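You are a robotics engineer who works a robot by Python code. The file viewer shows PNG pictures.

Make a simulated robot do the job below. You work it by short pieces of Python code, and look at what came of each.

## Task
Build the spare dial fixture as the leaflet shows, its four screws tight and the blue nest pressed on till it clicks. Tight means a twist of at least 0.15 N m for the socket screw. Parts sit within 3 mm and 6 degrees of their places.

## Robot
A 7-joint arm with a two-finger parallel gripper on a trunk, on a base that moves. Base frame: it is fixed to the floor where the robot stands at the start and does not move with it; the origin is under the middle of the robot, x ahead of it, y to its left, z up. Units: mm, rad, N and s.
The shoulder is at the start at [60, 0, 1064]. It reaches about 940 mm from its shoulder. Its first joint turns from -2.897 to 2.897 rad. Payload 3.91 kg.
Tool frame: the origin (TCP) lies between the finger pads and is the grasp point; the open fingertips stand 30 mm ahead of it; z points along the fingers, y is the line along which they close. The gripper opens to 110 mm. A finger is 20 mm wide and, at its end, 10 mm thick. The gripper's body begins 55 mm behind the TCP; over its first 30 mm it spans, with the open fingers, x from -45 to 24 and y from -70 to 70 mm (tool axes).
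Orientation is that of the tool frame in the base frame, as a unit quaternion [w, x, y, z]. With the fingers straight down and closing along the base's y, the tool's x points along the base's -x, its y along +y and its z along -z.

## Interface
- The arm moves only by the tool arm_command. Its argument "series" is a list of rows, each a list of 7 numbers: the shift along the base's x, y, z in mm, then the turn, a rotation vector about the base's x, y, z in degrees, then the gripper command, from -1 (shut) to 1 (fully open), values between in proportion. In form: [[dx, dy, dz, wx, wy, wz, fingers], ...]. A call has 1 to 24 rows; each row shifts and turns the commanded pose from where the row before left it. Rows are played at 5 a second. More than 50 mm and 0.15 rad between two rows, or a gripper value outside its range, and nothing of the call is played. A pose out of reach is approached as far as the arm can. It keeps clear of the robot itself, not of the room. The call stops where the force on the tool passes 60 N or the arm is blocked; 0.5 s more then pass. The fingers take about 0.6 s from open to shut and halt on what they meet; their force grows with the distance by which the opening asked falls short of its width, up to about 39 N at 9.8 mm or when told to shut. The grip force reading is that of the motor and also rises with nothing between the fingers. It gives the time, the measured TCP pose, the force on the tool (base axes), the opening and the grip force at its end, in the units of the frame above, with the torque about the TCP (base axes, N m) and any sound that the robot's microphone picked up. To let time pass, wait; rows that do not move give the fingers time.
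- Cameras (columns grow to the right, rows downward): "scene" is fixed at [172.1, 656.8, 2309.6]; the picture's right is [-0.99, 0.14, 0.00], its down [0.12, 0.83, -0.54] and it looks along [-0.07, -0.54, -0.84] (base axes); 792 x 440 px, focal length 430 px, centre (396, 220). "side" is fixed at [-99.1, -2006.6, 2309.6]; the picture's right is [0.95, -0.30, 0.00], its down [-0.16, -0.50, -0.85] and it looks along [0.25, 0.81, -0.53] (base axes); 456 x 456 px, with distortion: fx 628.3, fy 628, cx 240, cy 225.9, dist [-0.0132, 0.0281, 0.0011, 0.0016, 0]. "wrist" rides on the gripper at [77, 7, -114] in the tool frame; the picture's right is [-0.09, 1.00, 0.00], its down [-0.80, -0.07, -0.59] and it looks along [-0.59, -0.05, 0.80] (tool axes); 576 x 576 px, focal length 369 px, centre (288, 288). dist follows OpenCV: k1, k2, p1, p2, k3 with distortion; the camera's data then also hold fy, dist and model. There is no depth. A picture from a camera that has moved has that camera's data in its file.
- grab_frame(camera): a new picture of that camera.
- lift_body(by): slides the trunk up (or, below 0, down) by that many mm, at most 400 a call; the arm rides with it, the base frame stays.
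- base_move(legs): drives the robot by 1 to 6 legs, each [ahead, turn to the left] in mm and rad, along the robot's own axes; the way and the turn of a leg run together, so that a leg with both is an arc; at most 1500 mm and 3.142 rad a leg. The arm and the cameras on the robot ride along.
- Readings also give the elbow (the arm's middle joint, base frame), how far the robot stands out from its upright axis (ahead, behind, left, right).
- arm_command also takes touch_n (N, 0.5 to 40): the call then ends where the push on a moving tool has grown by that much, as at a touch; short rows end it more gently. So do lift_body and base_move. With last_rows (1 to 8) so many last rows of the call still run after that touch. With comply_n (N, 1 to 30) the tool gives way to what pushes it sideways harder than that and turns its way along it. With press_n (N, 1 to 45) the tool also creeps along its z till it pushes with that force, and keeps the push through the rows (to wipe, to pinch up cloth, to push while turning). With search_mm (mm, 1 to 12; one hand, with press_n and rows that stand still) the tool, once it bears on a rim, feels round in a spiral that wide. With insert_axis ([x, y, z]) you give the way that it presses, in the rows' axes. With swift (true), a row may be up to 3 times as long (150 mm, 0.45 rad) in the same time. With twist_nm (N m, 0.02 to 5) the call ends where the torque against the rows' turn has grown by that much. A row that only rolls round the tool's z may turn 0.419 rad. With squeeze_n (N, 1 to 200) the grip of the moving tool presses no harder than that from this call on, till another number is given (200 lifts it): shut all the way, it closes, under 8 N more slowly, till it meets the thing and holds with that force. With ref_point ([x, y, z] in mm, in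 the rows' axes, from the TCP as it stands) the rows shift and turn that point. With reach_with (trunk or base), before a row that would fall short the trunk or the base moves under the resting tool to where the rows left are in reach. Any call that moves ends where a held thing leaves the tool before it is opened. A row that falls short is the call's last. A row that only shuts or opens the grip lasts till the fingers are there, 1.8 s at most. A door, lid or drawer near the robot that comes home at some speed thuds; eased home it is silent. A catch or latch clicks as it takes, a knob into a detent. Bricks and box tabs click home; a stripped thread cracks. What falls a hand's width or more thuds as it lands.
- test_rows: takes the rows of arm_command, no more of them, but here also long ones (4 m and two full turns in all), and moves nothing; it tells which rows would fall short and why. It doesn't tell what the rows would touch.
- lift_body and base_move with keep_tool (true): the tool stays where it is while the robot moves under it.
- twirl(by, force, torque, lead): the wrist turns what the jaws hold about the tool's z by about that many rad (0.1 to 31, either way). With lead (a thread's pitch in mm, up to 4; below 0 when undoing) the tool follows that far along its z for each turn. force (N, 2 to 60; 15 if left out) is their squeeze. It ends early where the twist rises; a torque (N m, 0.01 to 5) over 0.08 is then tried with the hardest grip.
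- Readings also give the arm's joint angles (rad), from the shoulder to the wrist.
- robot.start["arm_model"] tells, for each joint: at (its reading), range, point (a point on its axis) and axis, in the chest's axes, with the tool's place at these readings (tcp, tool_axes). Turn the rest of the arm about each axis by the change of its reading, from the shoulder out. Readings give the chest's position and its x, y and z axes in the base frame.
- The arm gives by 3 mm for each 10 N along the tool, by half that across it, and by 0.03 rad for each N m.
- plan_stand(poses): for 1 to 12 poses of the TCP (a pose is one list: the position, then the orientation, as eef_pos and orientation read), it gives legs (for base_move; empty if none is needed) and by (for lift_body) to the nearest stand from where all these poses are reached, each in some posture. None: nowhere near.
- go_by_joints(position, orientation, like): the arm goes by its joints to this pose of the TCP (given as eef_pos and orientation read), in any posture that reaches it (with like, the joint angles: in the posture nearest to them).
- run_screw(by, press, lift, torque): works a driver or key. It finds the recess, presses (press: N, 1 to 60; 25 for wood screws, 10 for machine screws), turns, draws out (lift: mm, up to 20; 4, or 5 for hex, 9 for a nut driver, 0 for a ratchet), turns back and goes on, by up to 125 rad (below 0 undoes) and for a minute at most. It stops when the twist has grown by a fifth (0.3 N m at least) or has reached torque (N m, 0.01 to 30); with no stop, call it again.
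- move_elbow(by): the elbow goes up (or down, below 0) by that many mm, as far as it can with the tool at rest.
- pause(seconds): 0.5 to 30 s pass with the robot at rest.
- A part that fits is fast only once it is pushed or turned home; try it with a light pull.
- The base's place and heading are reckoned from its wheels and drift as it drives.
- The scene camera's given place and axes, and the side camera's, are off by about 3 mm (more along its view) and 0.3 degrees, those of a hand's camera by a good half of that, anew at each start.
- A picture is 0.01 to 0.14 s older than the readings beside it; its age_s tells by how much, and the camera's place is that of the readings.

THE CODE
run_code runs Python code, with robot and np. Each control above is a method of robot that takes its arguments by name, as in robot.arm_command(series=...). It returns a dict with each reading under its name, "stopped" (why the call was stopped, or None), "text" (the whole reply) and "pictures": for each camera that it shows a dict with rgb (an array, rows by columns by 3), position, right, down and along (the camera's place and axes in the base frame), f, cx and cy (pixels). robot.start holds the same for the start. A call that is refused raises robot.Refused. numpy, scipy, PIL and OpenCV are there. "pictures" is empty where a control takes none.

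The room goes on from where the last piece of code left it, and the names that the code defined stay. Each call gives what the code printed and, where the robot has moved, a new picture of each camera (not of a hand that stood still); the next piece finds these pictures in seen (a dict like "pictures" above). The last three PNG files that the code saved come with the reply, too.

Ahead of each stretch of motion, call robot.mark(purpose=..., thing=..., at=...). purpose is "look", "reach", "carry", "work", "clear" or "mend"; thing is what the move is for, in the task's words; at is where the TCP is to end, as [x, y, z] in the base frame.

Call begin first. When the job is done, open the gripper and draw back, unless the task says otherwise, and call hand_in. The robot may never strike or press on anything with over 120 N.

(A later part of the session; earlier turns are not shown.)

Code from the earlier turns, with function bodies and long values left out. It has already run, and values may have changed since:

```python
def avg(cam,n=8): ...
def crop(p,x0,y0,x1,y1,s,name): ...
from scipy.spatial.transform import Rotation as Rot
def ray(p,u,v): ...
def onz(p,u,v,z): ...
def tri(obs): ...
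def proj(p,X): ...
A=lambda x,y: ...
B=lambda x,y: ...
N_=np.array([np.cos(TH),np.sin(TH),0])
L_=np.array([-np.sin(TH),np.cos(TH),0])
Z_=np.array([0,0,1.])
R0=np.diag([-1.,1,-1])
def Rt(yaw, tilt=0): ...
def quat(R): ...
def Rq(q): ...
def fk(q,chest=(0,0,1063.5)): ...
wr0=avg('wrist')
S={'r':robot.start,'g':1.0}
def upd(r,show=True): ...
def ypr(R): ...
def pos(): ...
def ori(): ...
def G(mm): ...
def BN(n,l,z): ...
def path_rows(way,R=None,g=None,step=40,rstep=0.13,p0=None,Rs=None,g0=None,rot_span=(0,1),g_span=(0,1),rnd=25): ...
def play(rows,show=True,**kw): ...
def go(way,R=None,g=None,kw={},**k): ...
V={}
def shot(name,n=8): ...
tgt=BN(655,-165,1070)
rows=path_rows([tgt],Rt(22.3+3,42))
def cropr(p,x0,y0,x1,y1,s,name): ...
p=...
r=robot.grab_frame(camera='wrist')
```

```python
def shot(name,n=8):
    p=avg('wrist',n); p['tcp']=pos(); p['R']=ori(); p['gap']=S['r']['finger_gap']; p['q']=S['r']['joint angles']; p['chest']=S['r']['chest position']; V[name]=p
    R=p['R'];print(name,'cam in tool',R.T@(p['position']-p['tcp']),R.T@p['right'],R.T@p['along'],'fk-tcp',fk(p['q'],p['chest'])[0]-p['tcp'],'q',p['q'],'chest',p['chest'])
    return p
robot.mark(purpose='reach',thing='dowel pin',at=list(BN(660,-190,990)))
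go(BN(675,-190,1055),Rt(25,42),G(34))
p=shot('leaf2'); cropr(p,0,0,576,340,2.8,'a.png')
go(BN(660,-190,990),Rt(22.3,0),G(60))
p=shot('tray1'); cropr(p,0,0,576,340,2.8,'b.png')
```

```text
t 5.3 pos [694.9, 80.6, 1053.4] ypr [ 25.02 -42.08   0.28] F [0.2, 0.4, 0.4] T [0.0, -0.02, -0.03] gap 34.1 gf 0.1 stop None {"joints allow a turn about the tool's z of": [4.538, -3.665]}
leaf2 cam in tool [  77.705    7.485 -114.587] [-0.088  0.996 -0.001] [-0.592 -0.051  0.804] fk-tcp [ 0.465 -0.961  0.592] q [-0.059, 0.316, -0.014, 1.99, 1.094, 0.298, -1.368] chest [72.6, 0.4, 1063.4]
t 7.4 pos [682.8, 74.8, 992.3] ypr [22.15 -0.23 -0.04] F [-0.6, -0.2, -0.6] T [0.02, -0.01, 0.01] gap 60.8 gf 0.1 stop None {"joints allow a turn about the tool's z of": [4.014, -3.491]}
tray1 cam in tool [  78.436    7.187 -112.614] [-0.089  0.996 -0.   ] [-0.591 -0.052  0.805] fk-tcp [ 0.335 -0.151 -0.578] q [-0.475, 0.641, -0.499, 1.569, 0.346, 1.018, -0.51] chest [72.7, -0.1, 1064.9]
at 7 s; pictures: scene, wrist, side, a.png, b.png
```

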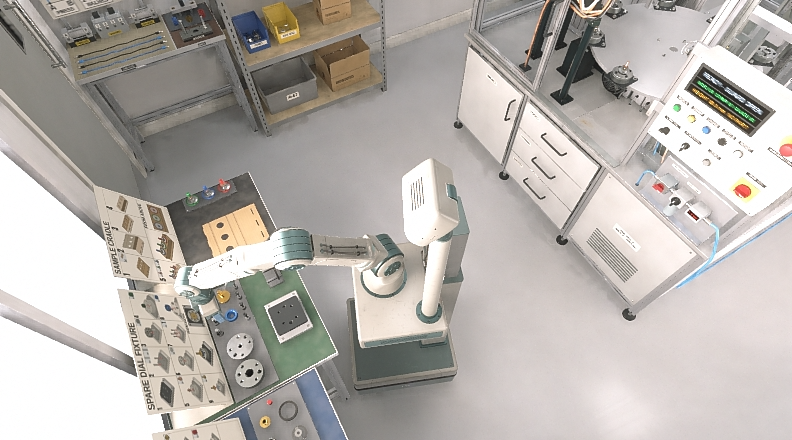

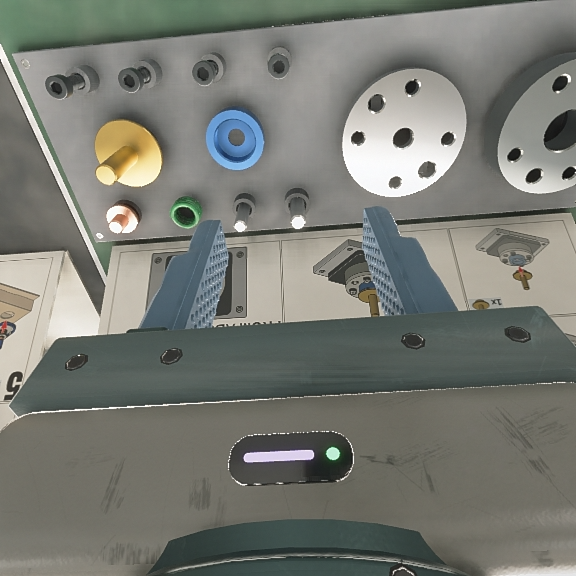

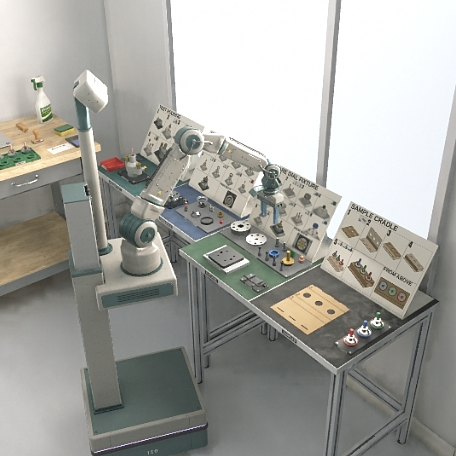

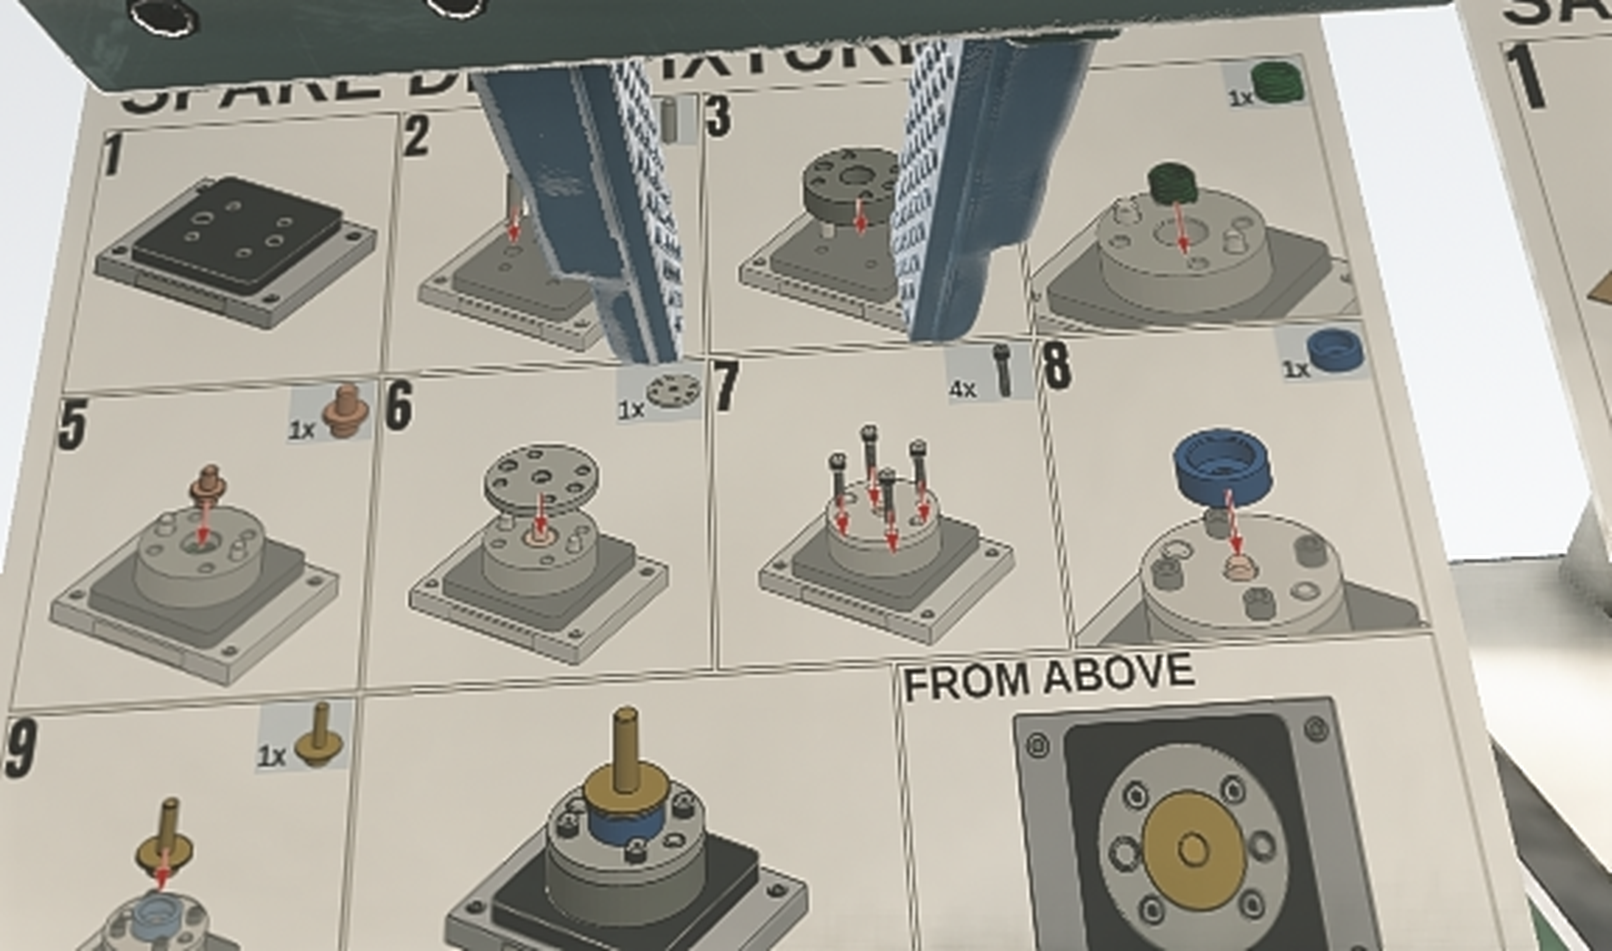

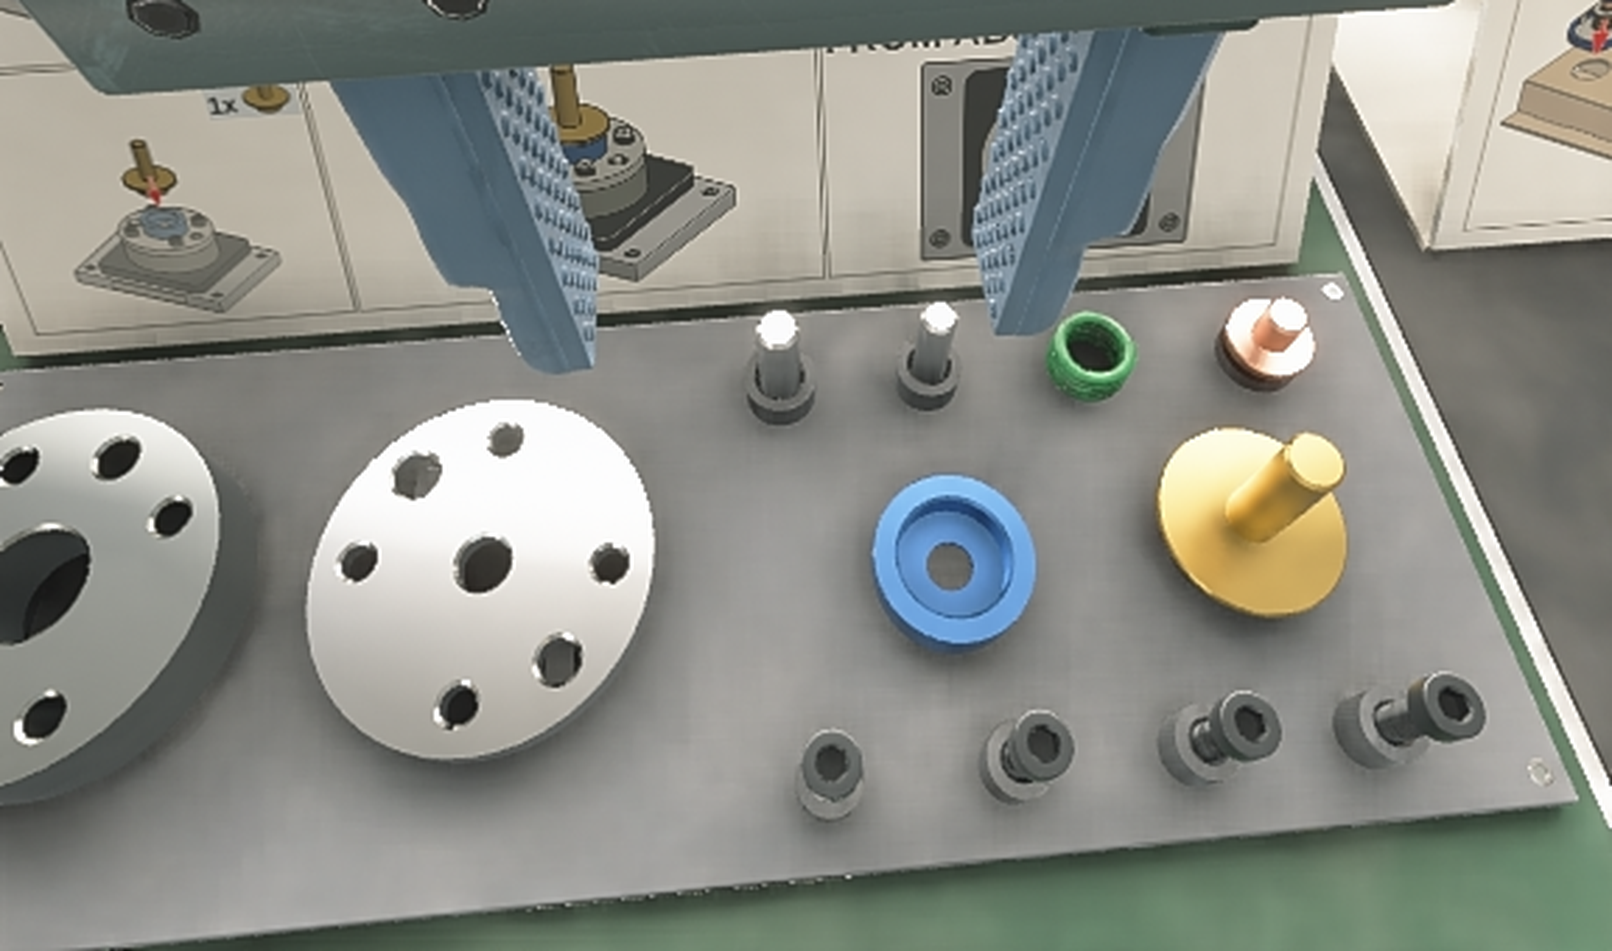

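```python
def bn(X): X=np.asarray(X); return np.array([X@N_,X@L_,X[2]])
p=V['tray1']
print('pin1',bn(onz(p,298.5,222.5,850)),'pin2',bn(onz(p,240.5,226,850)),'sock1',bn(onz(p,297,202,822)),'sock2',bn(onz(p,244.5,206,822)))
S['cmd']=np.array([683.0,74.3,991.4]); S['cR']=Rt(22.2,0.1)
def cgo(way,R=None,g=None,kw={},**k):
    if np.ndim(way)==1: way=[way]
    R=S['cR'] if R is None else R
    r=play(path_rows(way,R,g,p0=S['cmd'],Rs=S['cR'],**k),**kw)
    if r['stopped']: S['cmd']=pos(); S['cR']=R
    else: S['cmd']=np.array(way[-1],float); S['cR']=R
    print('   read-cmd',pos()-S['cmd'],'bn',bn(pos()))
    return r
robot.mark(purpose='reach',thing='thick dowel pin',at=list(BN(703,-188,862)))
cgo(BN(701,-188,900),Rt(22.3,0),G(34))
p=shot('pin1a'); p['cmd']=S['cmd'].copy(); cropr(p,0,0,576,340,2.8,'a.png')
```

```text
pin1 [ 708.597 -185.864  850.   ] pin2 [ 707.51  -230.216  850.   ] sock1 [ 704.188 -186.125  822.   ] sock2 [ 703.753 -229.202  822.   ]
t 8.6 pos [722.3, 90.7, 899.2] ypr [22.01  0.11  0.02] F [-0.4, 0.1, 0.2] T [-0.03, -0.02, 0.01] gap 34.1 gf 0.0 stop None {"joints allow a turn about the tool's z of": [3.84, -3.316]}
   read-cmd [ 2.359 -1.113 -0.8  ] bn [ 702.761 -189.924  899.2  ]
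pin1a cam in tool [  78.263    7.649 -114.044] [-0.086  0.996  0.   ] [-0.592 -0.051  0.805] fk-tcp [ 0.357 -1.371  0.86 ] q [-0.417, 0.859, -0.426, 1.442, 0.4, 0.93, -0.503] chest [72.8, -0.2, 1065.0]
at 9 s; pictures: scene, wrist, side, a.png
```

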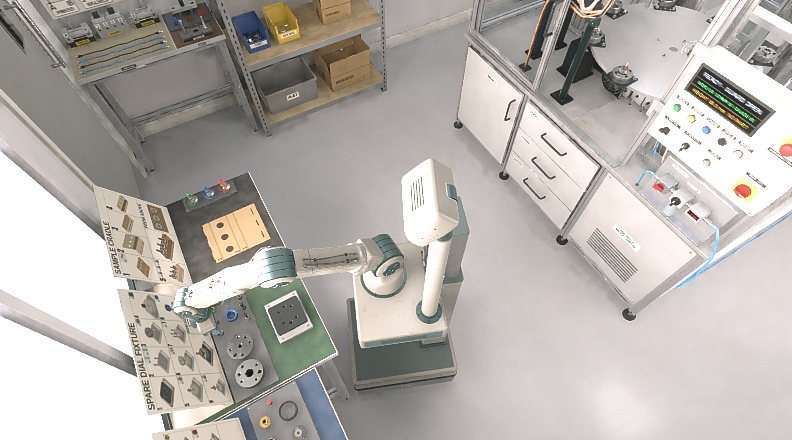

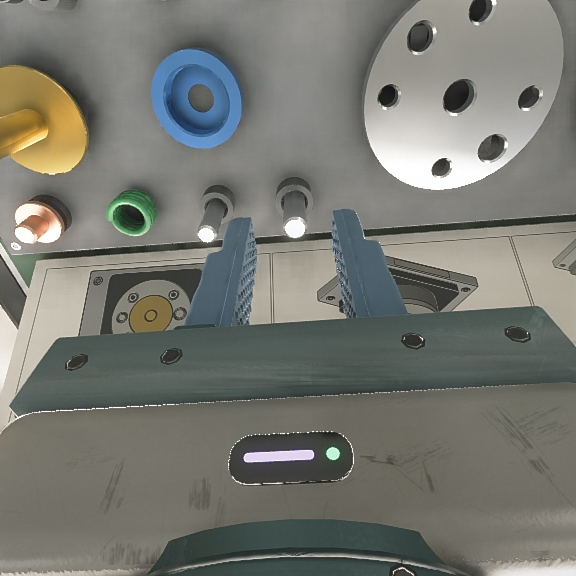

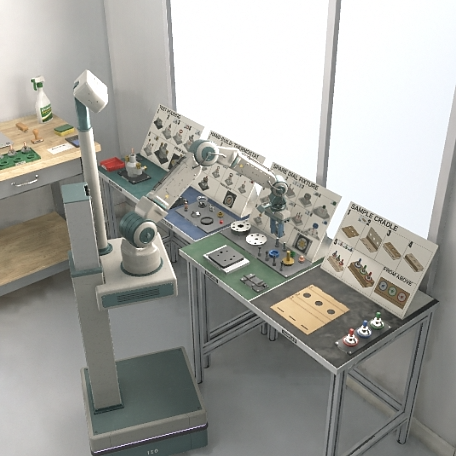

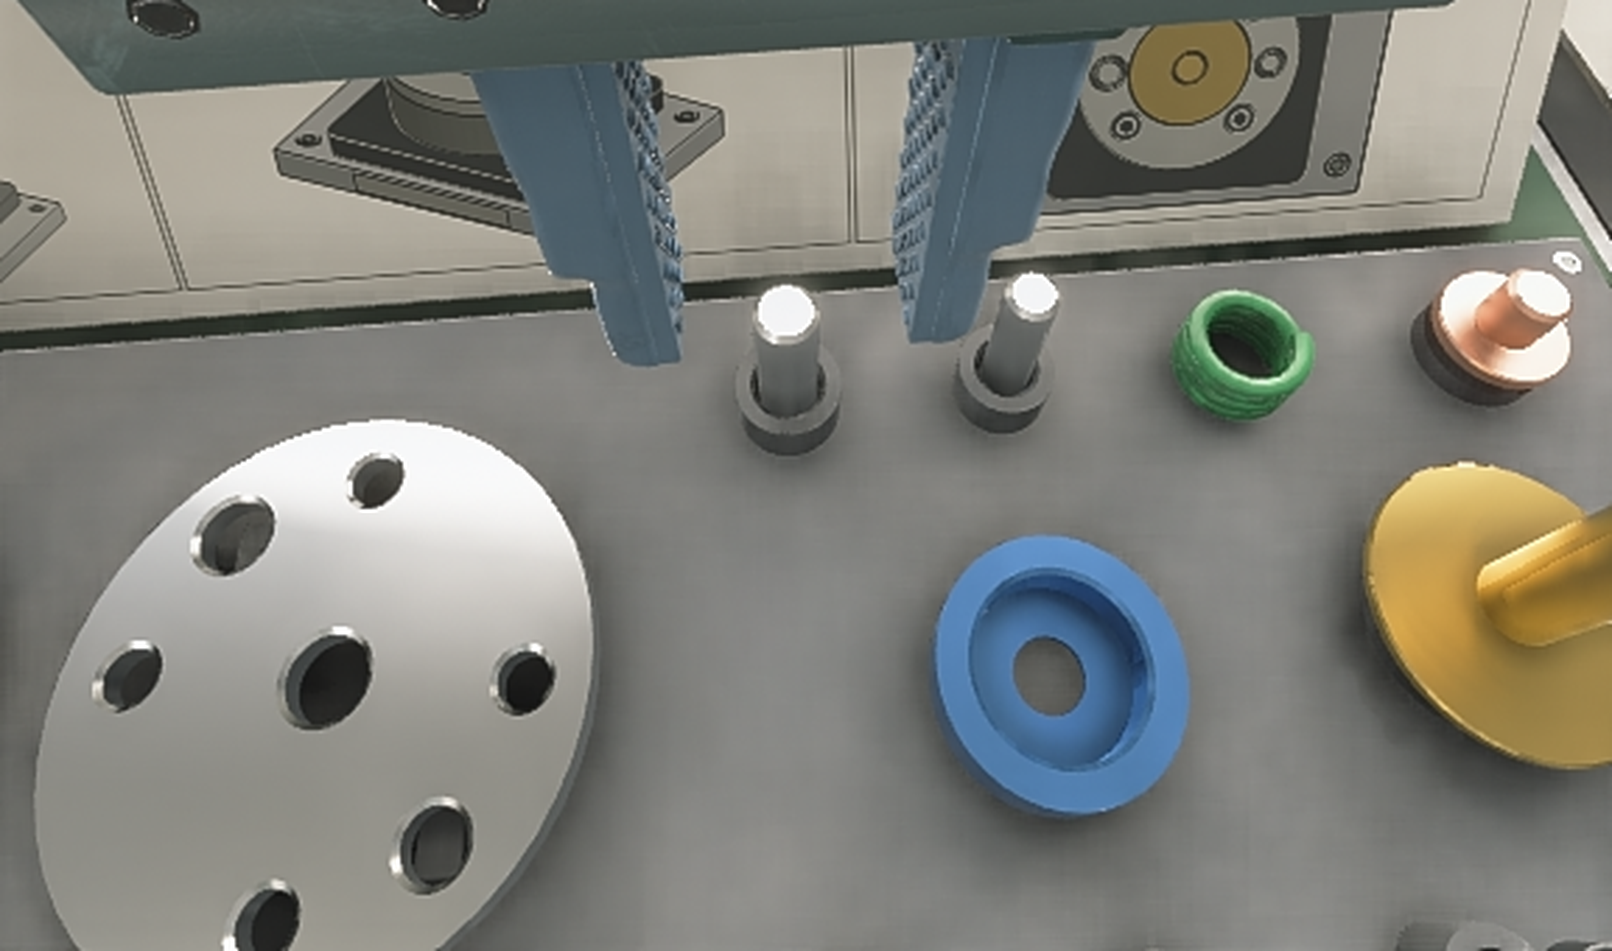

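```python
from scipy.ndimage import map_coordinates, gaussian_filter1d
from scipy.optimize import least_squares
from PIL import ImageDraw
def circ(c,r,a): return np.asarray(c,float)+r*(np.cos(a)[:,None]*N_+np.sin(a)[:,None]*L_)
def samp(p,uv):
    im=p['rgb'].astype(float); return np.stack([map_coordinates(im[...,k],[uv[...,1]-0.5,uv[...,0]-0.5],order=1,mode='nearest') for k in range(3)],-1)
def edges(p,c,r,arc=(0,360),w=2.5,n=48,pol=0,minc=3):
    a=np.radians(np.linspace(*arc,n,endpoint=False)); u=proj(p,circ(c,r,a)); t=proj(p,circ(c,r,a+0.01))-u
    nn=np.stack([t[:,1],-t[:,0]],1); nn/=np.linalg.norm(nn,axis=1)[:,None]
    nn*=np.sign(np.sum(nn*(u-proj(p,c)),1))[:,None]
    s=np.arange(-w,w+1e-6,0.1); I=samp(p,u[:,None]+s[None,:,None]*nn[:,None])
    D=gaussian_filter1d(I,5,axis=1,order=1,mode='nearest')*10
    g=np.linalg.norm(D,axis=2) if pol==0 else pol*D.mean(2)
    k=g.argmax(1); e=u+s[k][:,None]*nn
    ok=(g.max(1)>minc)&(k>1)&(k<len(s)-2)&(e[:,0]>1)&(e[:,0]<p['rgb'].shape[1]-1)&(e[:,1]>1)
    return e[ok]
def backp(p,e,z):
    d=np.asarray(p['along'])+((e[:,0]-p['cx'])/p['f'])[:,None]*p['right']+((e[:,1]-p['cy'])/p['f'])[:,None]*p['down']
    return p['position']+d*((z-p['position'][2])/d[:,2])[:,None]
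def fitc(views,c,r,fixz=False,fixr=False,ws=(3,2,1.5),**k):
    c=np.array(c,float)
    for w in ws:
        E=[edges(p,c,r,w=w,**k) for p in views]
        def un(x): return np.array([x[0],x[1],c[2] if fixz else x[2]]),(r if fixr else x[3])
        def f(x):
            cc,rr=un(x); return np.concatenate([np.linalg.norm((backp(p,e,cc[2])-cc)[:,:2],axis=1)-rr for p,e in zip(views,E)]+[1e-3*(x-np.r_[c,r])])
        s=least_squares(f,np.r_[c,r],loss='cauchy',f_scale=0.2); c,r=un(s.x)
    return c,r,float(np.median(np.abs(s.fun))),E
def show(p,circs,box,s,name,pts=(),rot=True):
    x0,y0,x1,y1=box; im=crop(p,x0,y0,x1,y1,s,name); d=ImageDraw.Draw(im)
    for c,r in circs:
        u=(proj(p,circ(c,r,np.linspace(0,2*np.pi,73)))-[x0,y0])*s
        for q in u: d.ellipse([q[0]-1,q[1]-1,q[0]+1,q[1]+1],fill=(255,0,0))
    for q in pts:
        q=(np.array(q)-[x0,y0])*s; d.ellipse([q[0]-2,q[1]-2,q[0]+2,q[1]+2],fill=(0,255,0))
    (im.rotate(180) if rot else im).save(name)
U=lambda x,y:(576-x/2.8,340-y/2.8)
a,b=V['tray1'],V['pin1a']
ft={'pin1':((777,329),(786,313),4.3),'pin2':((938,319),(1032,296),3.3),'sock1':((781,384),(787,388),9),'sock2':((927,370),(1004,370),8),
'blue':((954,559),(1062,675),20),'bluein':((954,558),(1062,670),14),'bluehole':((950,566),(1050,676),6),'cover':((481,580),(315,720),42),
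'cv0':((483,564),(327,678),6),'cv1':((505,439),(376,481),4),'cv2':((608,563),(524,680),4),'cv3':((357,562),(129,677),4),'cvA':((417,476),(234,536),5),'cvB':((557,659),(434,845),5),
'spring':((1094,350),(1251,340),10),'plung':((1288,316),(1540,293),4.5),'plflange':((1269,339),(1500,328),11),'gold':((1252,522),(1520,615),24),'bolt':((1332,291),(1567,262),2.5)}
F={}
for k,(u1,u2,r) in ft.items():
    c,e=tri([(a,*U(*u1)),(b,*U(*u2))])
    if k in('cover',): c=tri([(a,*U(483,564)),(b,*U(327,678))])[0]
    c2,r2,res,E=fitc([a,b],c,r,ws=(8,5,3,2) if r>15 else (3,2,1.5)); F[k]=(c2,r2); print(k,bn(c),e,'->',bn(c2),round(r2,2),round(res,2))
show(b,F.values(),(0,0,576,290),2.8,'a.png'); show(a,F.values(),(0,0,576,290),2.8,'b.png'); crop(b,190,160,410,330,7,'c.png')
```

```text
pin1 [ 709.143 -185.962  848.737] [0.11, 0.11] -> [ 712.985 -186.289  842.025] 5.25 0.09
pin2 [ 708.318 -230.074  848.768] [0.09, 0.09] -> [ 710.146 -231.418  846.512] 4.14 0.15
sock1 [ 763.892 -188.089  687.339] [0.11, 0.11] -> [ 710.592 -186.086  813.818] 7.47 0.16
sock2 [ 708.814 -230.329  815.191] [0.39, 0.39] -> [ 703.414 -228.439  825.694] 7.64 0.28
blue [ 651.768 -227.358  822.648] [0.23, 0.23] -> [ 653.93  -228.714  817.57 ] 21.53 0.06
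bluein [ 652.751 -227.957  820.193] [0.04, 0.04] -> [ 654.311 -228.651  814.581] 15.54 0.21
bluehole [ 653.669 -228.349  808.637] [0.04, 0.04] -> [ 653.915 -228.744  806.739] 6.49 0.07
cover [ 663.251 -103.397  817.658] [0.62, 0.62] -> [ 662.924 -104.176  820.081] 44.86 0.08
cv0 [ 663.251 -103.397  817.658] [0.02, 0.02] -> [ 662.511 -104.212  818.999] 7.1 0.16
cv1 [ 696.734 -106.701  818.446] [0.27, 0.27] -> [ 696.907 -106.574  816.557] 4.73 0.17
cv2 [ 659.714 -137.088  819.748] [0.34, 0.34] -> [ 658.28  -138.479  823.85 ] 4.68 0.17
cv3 [666.173 -70.71  819.479] [0.12, 0.12] -> [665.788 -71.565 819.81 ] 4.61 0.13
cvA [687.429 -84.091 821.555] [0.09, 0.09] -> [687.955 -83.724 819.582] 6.43 0.15
cvB [ 637.625 -124.935  820.136] [0.29, 0.29] -> [ 637.448 -124.732  816.88 ] 5.63 0.14
spring [ 707.665 -279.598  822.096] [0.46, 0.46] -> [ 709.978 -281.109  819.781] 9.23 0.15
plung [ 709.373 -336.703  829.814] [0.15, 0.15] -> [ 708.916 -336.345  831.184] 5.12 0.13
plflange [ 708.683 -335.804  816.005] [0.08, 0.08] -> [ 708.925 -336.38   816.808] 12.68 0.18
gold [ 654.279 -309.364  820.52 ] [0.36, 0.36] -> [ 655.876 -310.301  819.663] 24.64 0.17
bolt [ 728.65  -368.835  804.087] [0.05, 0.05] -> [ 728.658 -369.502  803.739] 2.98 0.11
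at 9 s; pictures: a.png, b.png, c.png
```

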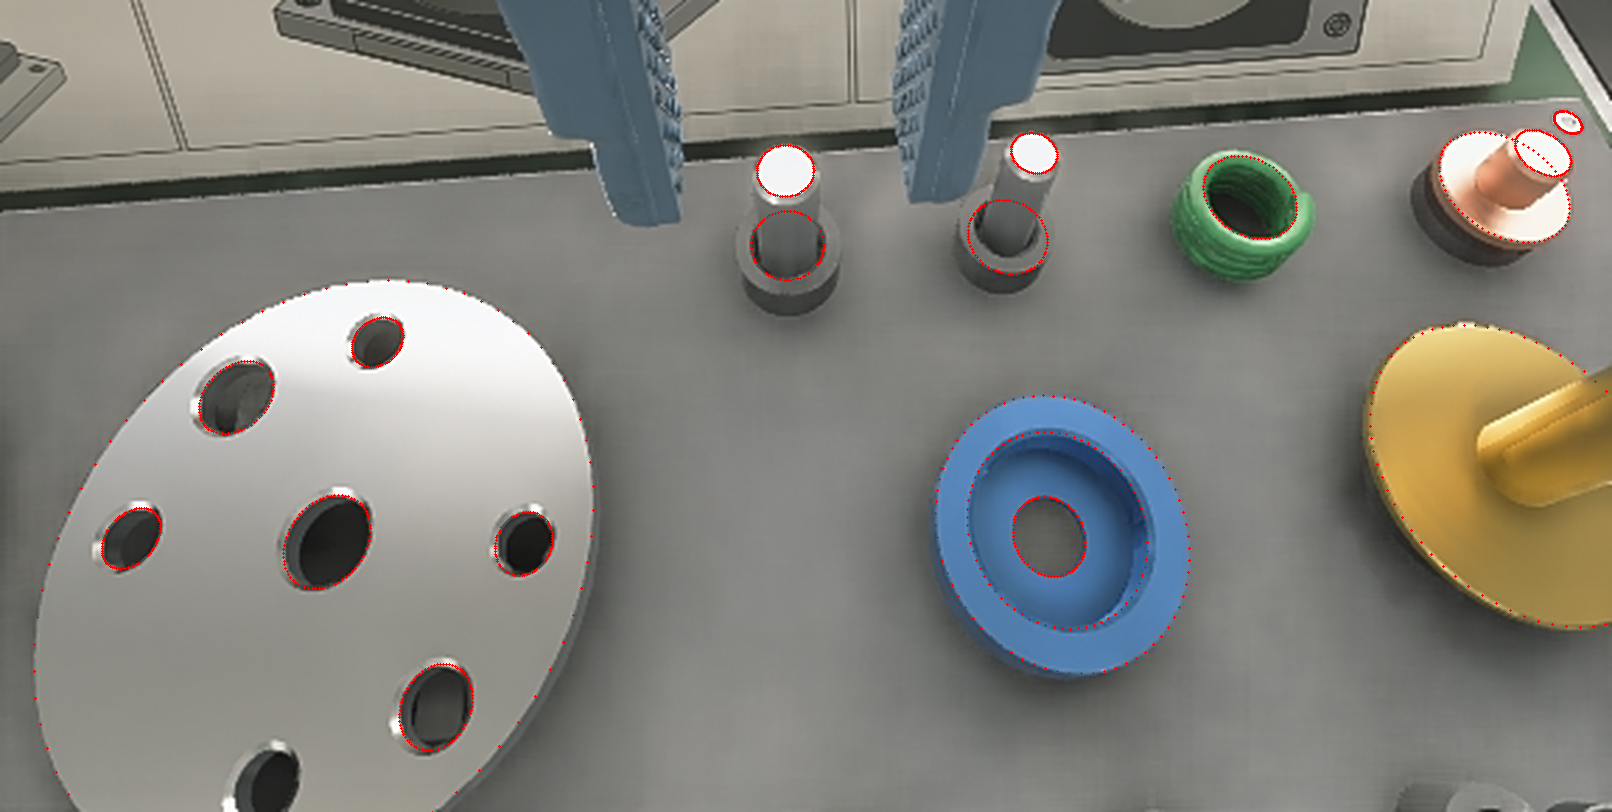

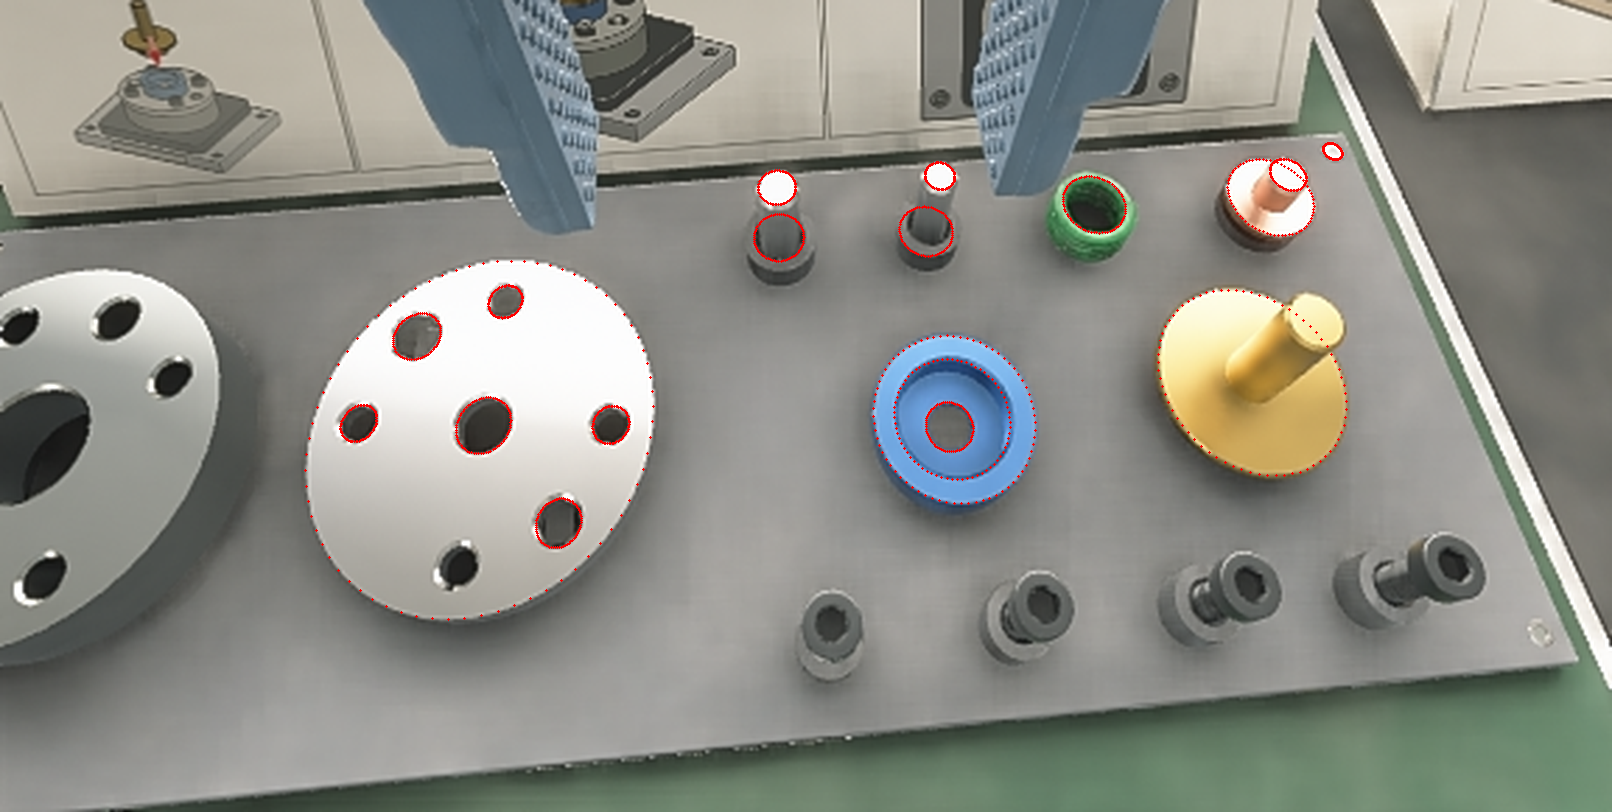

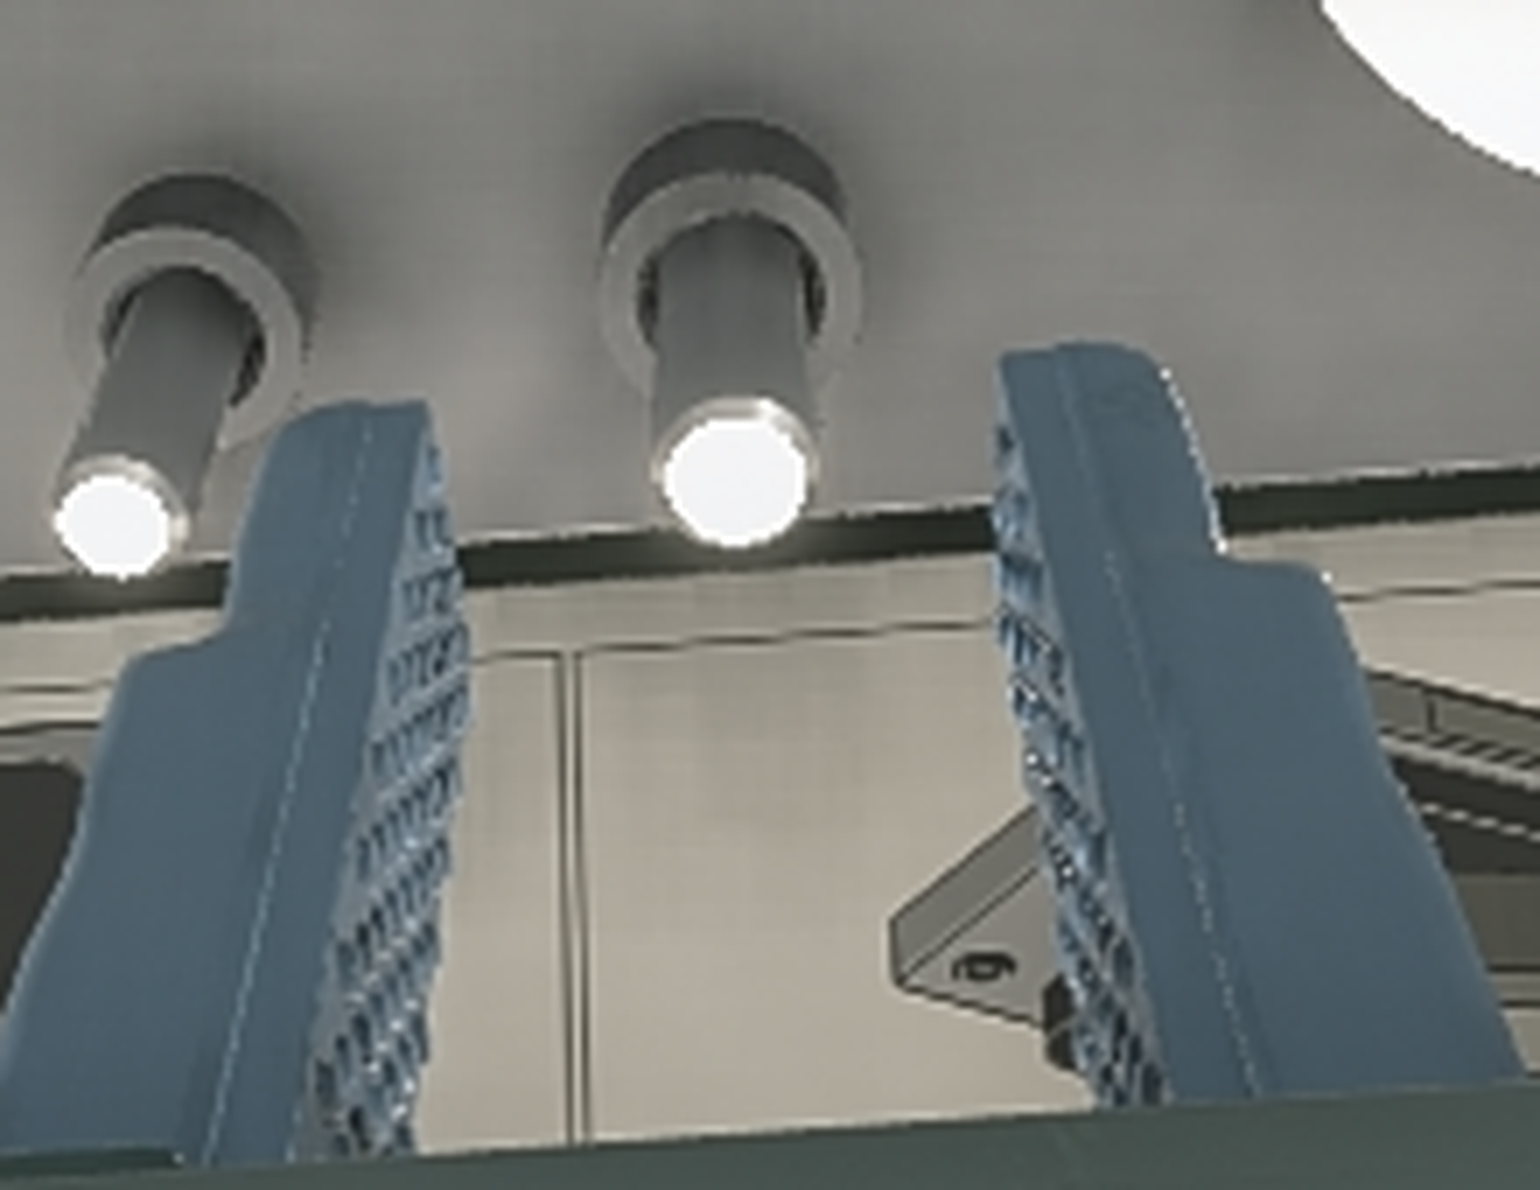

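```python
crop(wr0,90,205,200,345,9,'a.png'); crop(wr0,400,185,510,325,9,'b.png')
RC=np.array([np.mean([V[k]['R'].T@V[k][ax] for k in V],0) for ax in('right','down','along')]).T
RC=Rot.from_matrix(RC).as_matrix(); print(RC.T)
def toolcam(cp): return dict(position=np.array(cp,float),right=RC[:,0],down=RC[:,1],along=RC[:,2],f=369.,cx=288.,cy=288.)
tc=toolcam([77,7,-114])
for gp in (34.1,110.2):
  for x in (10,-10): print(gp,x,proj(tc,np.array([[x,-gp/2,30],[x,gp/2,30]])).ravel())
```

```text
[[-0.088  0.996 -0.   ]
 [-0.801 -0.071 -0.594]
 [-0.592 -0.052  0.804]]
34.1 10 [245.297 216.987 325.695 210.424]
34.1 -10 [252.138 257.053 326.904 251.38 ]
110.2 10 [157.698 224.138 417.598 202.922]
110.2 -10 [170.541 263.245 412.221 244.906]
at 9 s; pictures: a.png, b.png
```

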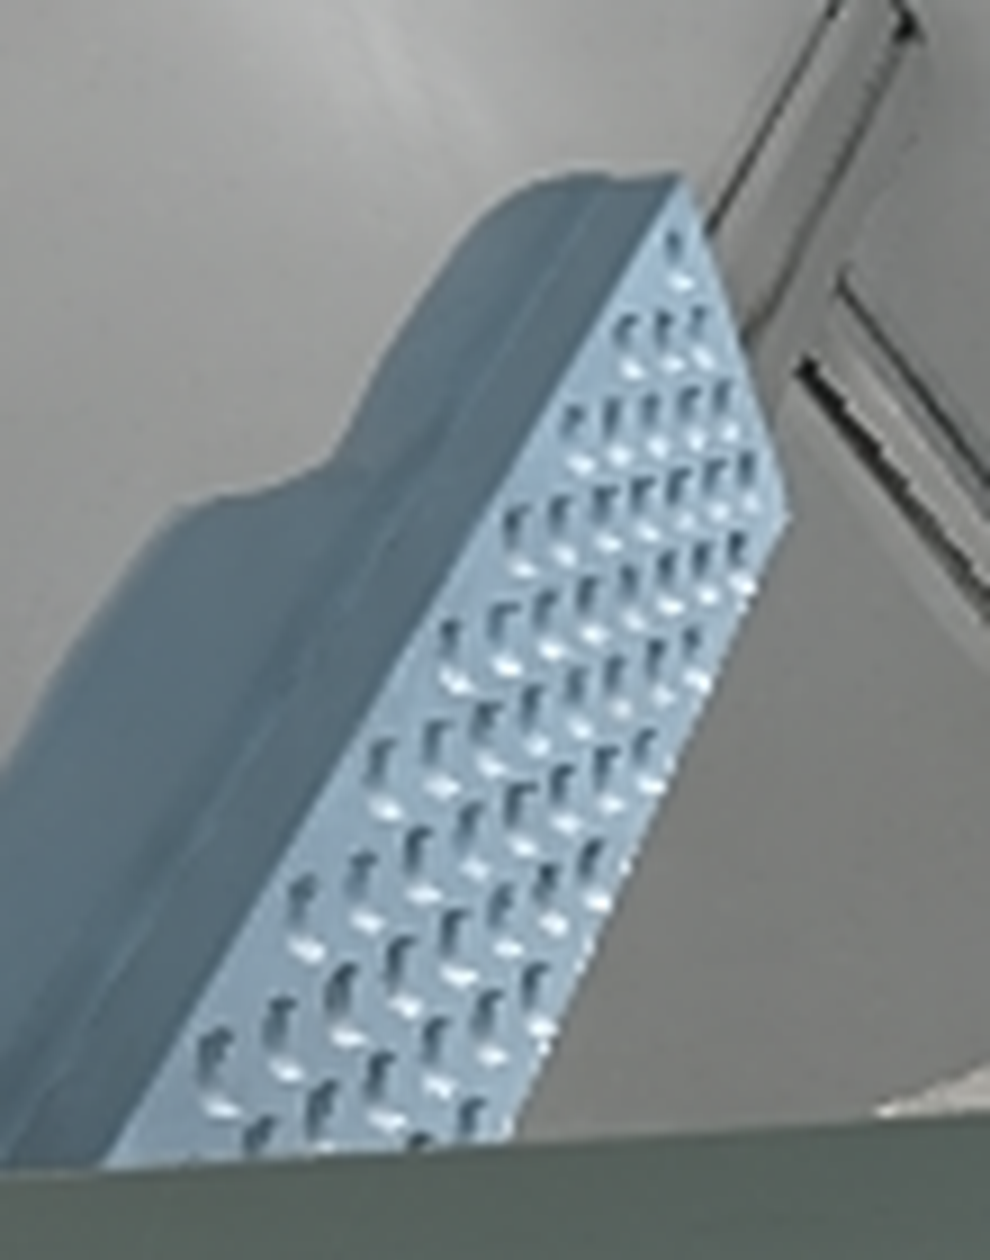

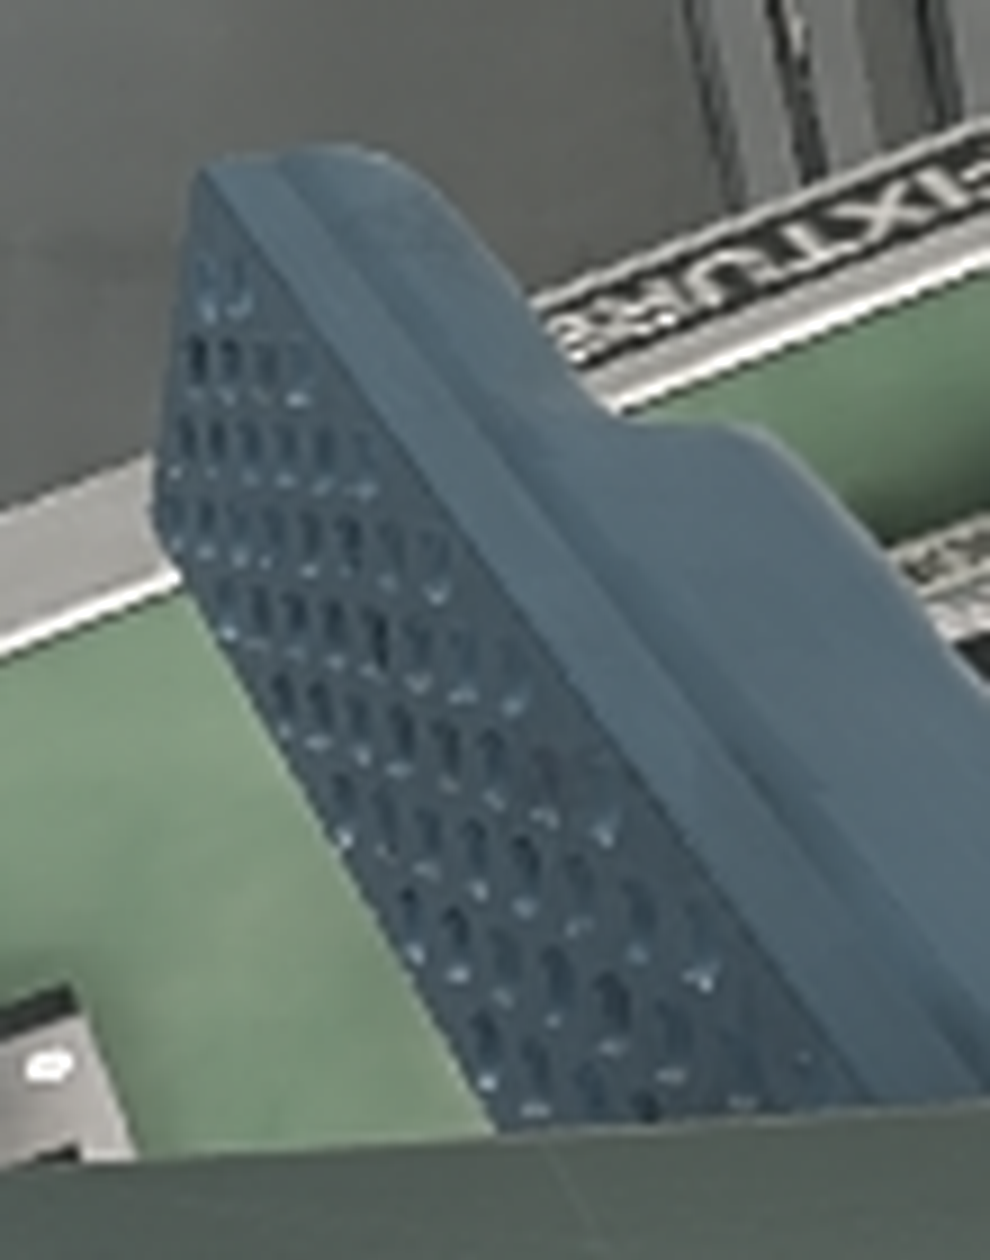

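```python
obs=[(110.2,-1,1,165.7,224.4),(110.2,-1,-1,177.7,262.6),(110.2,1,1,422.6,203.3),(110.2,1,-1,416.9,243.7),(34.1,-1,1,251.1,217.3),(34.1,1,1,333.1,210.7)]
def f(x):
    tc=toolcam(x[:3]); return np.concatenate([proj(tc,[sx*x[3],sy*(g/2+x[4]),30])-[u,v] for g,sy,sx,u,v in obs])
s=least_squares(f,[77,7,-114,10,0]); print(s.x,s.fun)
def f2(x): return f(np.r_[x[:2],-114.5,x[2:]])
s2=least_squares(f2,[77,7,10,0]); print(s2.x,s2.fun)
# screws on the housing: symmetric pairs
crop(wr0,50,310,300,400,6,'a.png'); crop(wr0,300,300,550,390,6,'b.png')
```

```text
[  79.154    4.366 -117.902    9.948    0.803] [ 0.039 -0.096 -0.041 -0.36  -0.034  0.068  0.105  0.363 -0.03   0.048 -0.036 -0.036]
[77.381  4.275  9.749 -0.172] [-0.678 -0.003 -0.676 -0.167  0.696  0.045  0.767  0.462  1.264 -0.022 -1.399  0.111]
at 9 s; pictures: a.png, b.png
```

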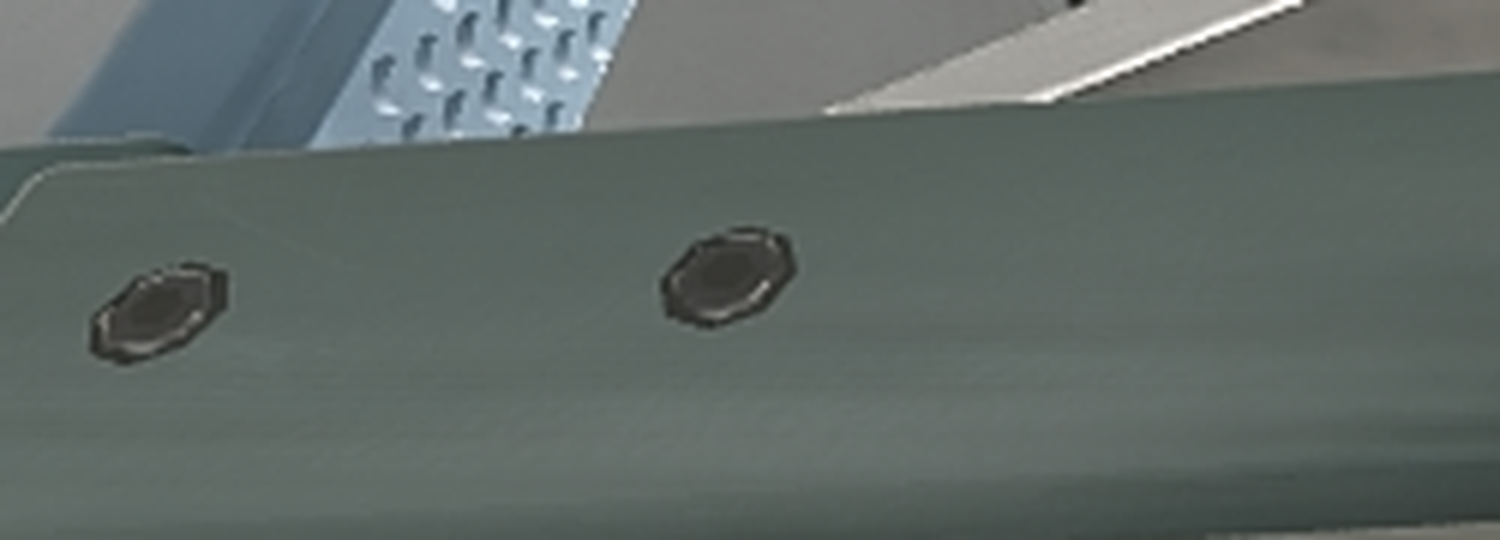

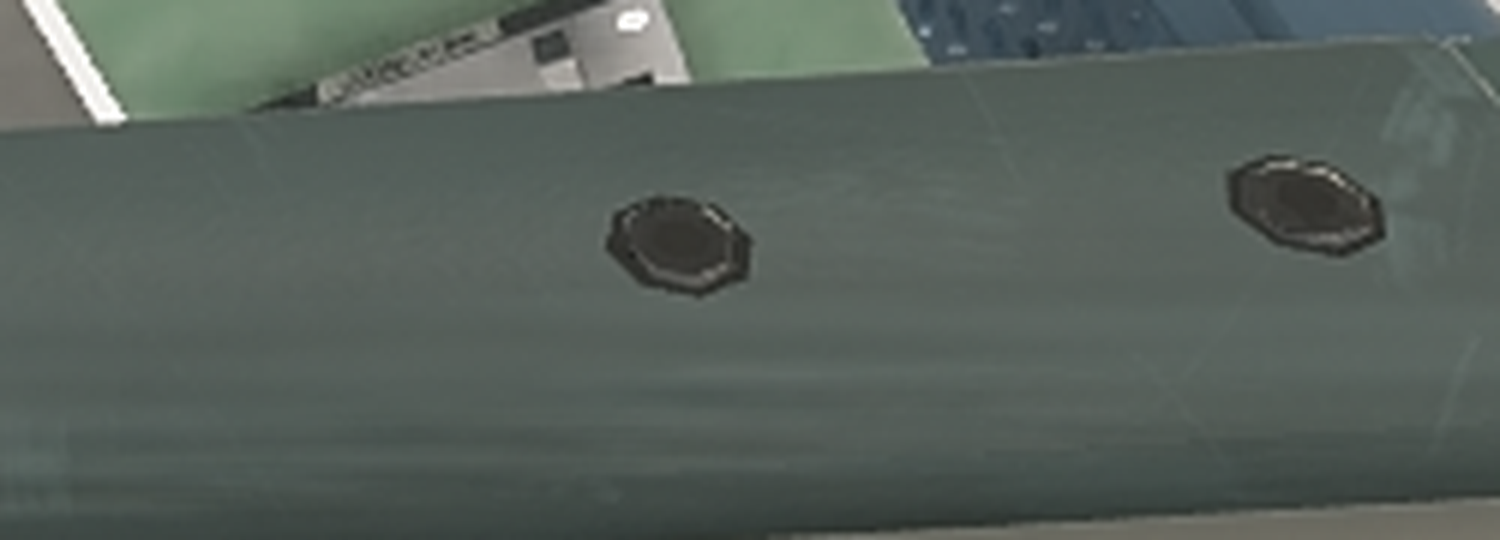

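```python
CAM=np.array([79.15,4.37,-117.9]); CAMN=np.array([77.6,7.1,-113.7])
def fuse(p):
    if 'raw' not in p: p['raw']={k:np.array(p[k]) for k in('position','right','down','along')}
    w=p['raw']; Rc=Rot.from_matrix(np.array([w['right'],w['down'],w['along']]).T@RC.T).as_matrix()
    tf,Rf,_=fk(p['q'],p['chest'])
    R=Rot.from_matrix(np.array([p['R'],Rc,Rf])).mean().as_matrix()
    src=np.array([p['tcp'],tf,w['position']-Rc@CAMN]); t=src.mean(0)
    p['src']=src; p['srcR']=[ypr(x) for x in(p['R'],Rf,Rc)]; p['t0']=t;p['R0']=R; setpose(p,t,R); return p
def setpose(p,t,R):
    p['t']=np.array(t,float); p['Rt']=R; p['position']=t+R@CAM; M=R@RC; p['right'],p['down'],p['along']=M[:,0],M[:,1],M[:,2]
def shot(name,n=6):
    p=avg('wrist',n); p['tcp']=pos(); p['R']=ori(); p['gap']=S['r']['finger_gap']; p['q']=S['r']['joint angles']; p['chest']=S['r']['chest position']; p['cmd']=S['cmd'].copy(); p['cR']=S['cR']; V[name]=fuse(p)
    print(name,'fused',bn(p['t']),ypr(p['Rt']),'src-cmd',[np.round(bn(x-p['cmd']),1).tolist() for x in p['src']],[x.tolist() for x in p['srcR']],'q',p['q'])
    return p
for k in V: fuse(V[k]); print(k,bn(V[k]['t']),V[k]['srcR'])
a,b=V['tray1'],V['pin1a']
for k,(u1,u2,r) in ft.items():
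    c,e=tri([(a,*U(*u1)),(b,*U(*u2))]); print(k,bn(c),e)
d=BN(5.4,0.6,-34.6)
robot.mark(purpose='reach',thing='thick dowel pin',at=list(pos()+d))
cgo([S['cmd']+BN(5.4,0.6,-15),S['cmd']+d],step=20)
p=shot('pin1b'); crop(p,190,160,410,330,6,'a.png')
```

```text
Traceback (most recent call last):
  File "code13", line 16, in <module>
    for k in V: fuse(V[k]); print(k,bn(V[k]['t']),V[k]['srcR'])
                ~~~~^^^^^^
  File "code13", line 6, in fuse
    tf,Rf,_=fk(p['q'],p['chest'])
               ~^^^^^
KeyError: 'q'
at 9 s; pictures: none, as the robot has not moved
```

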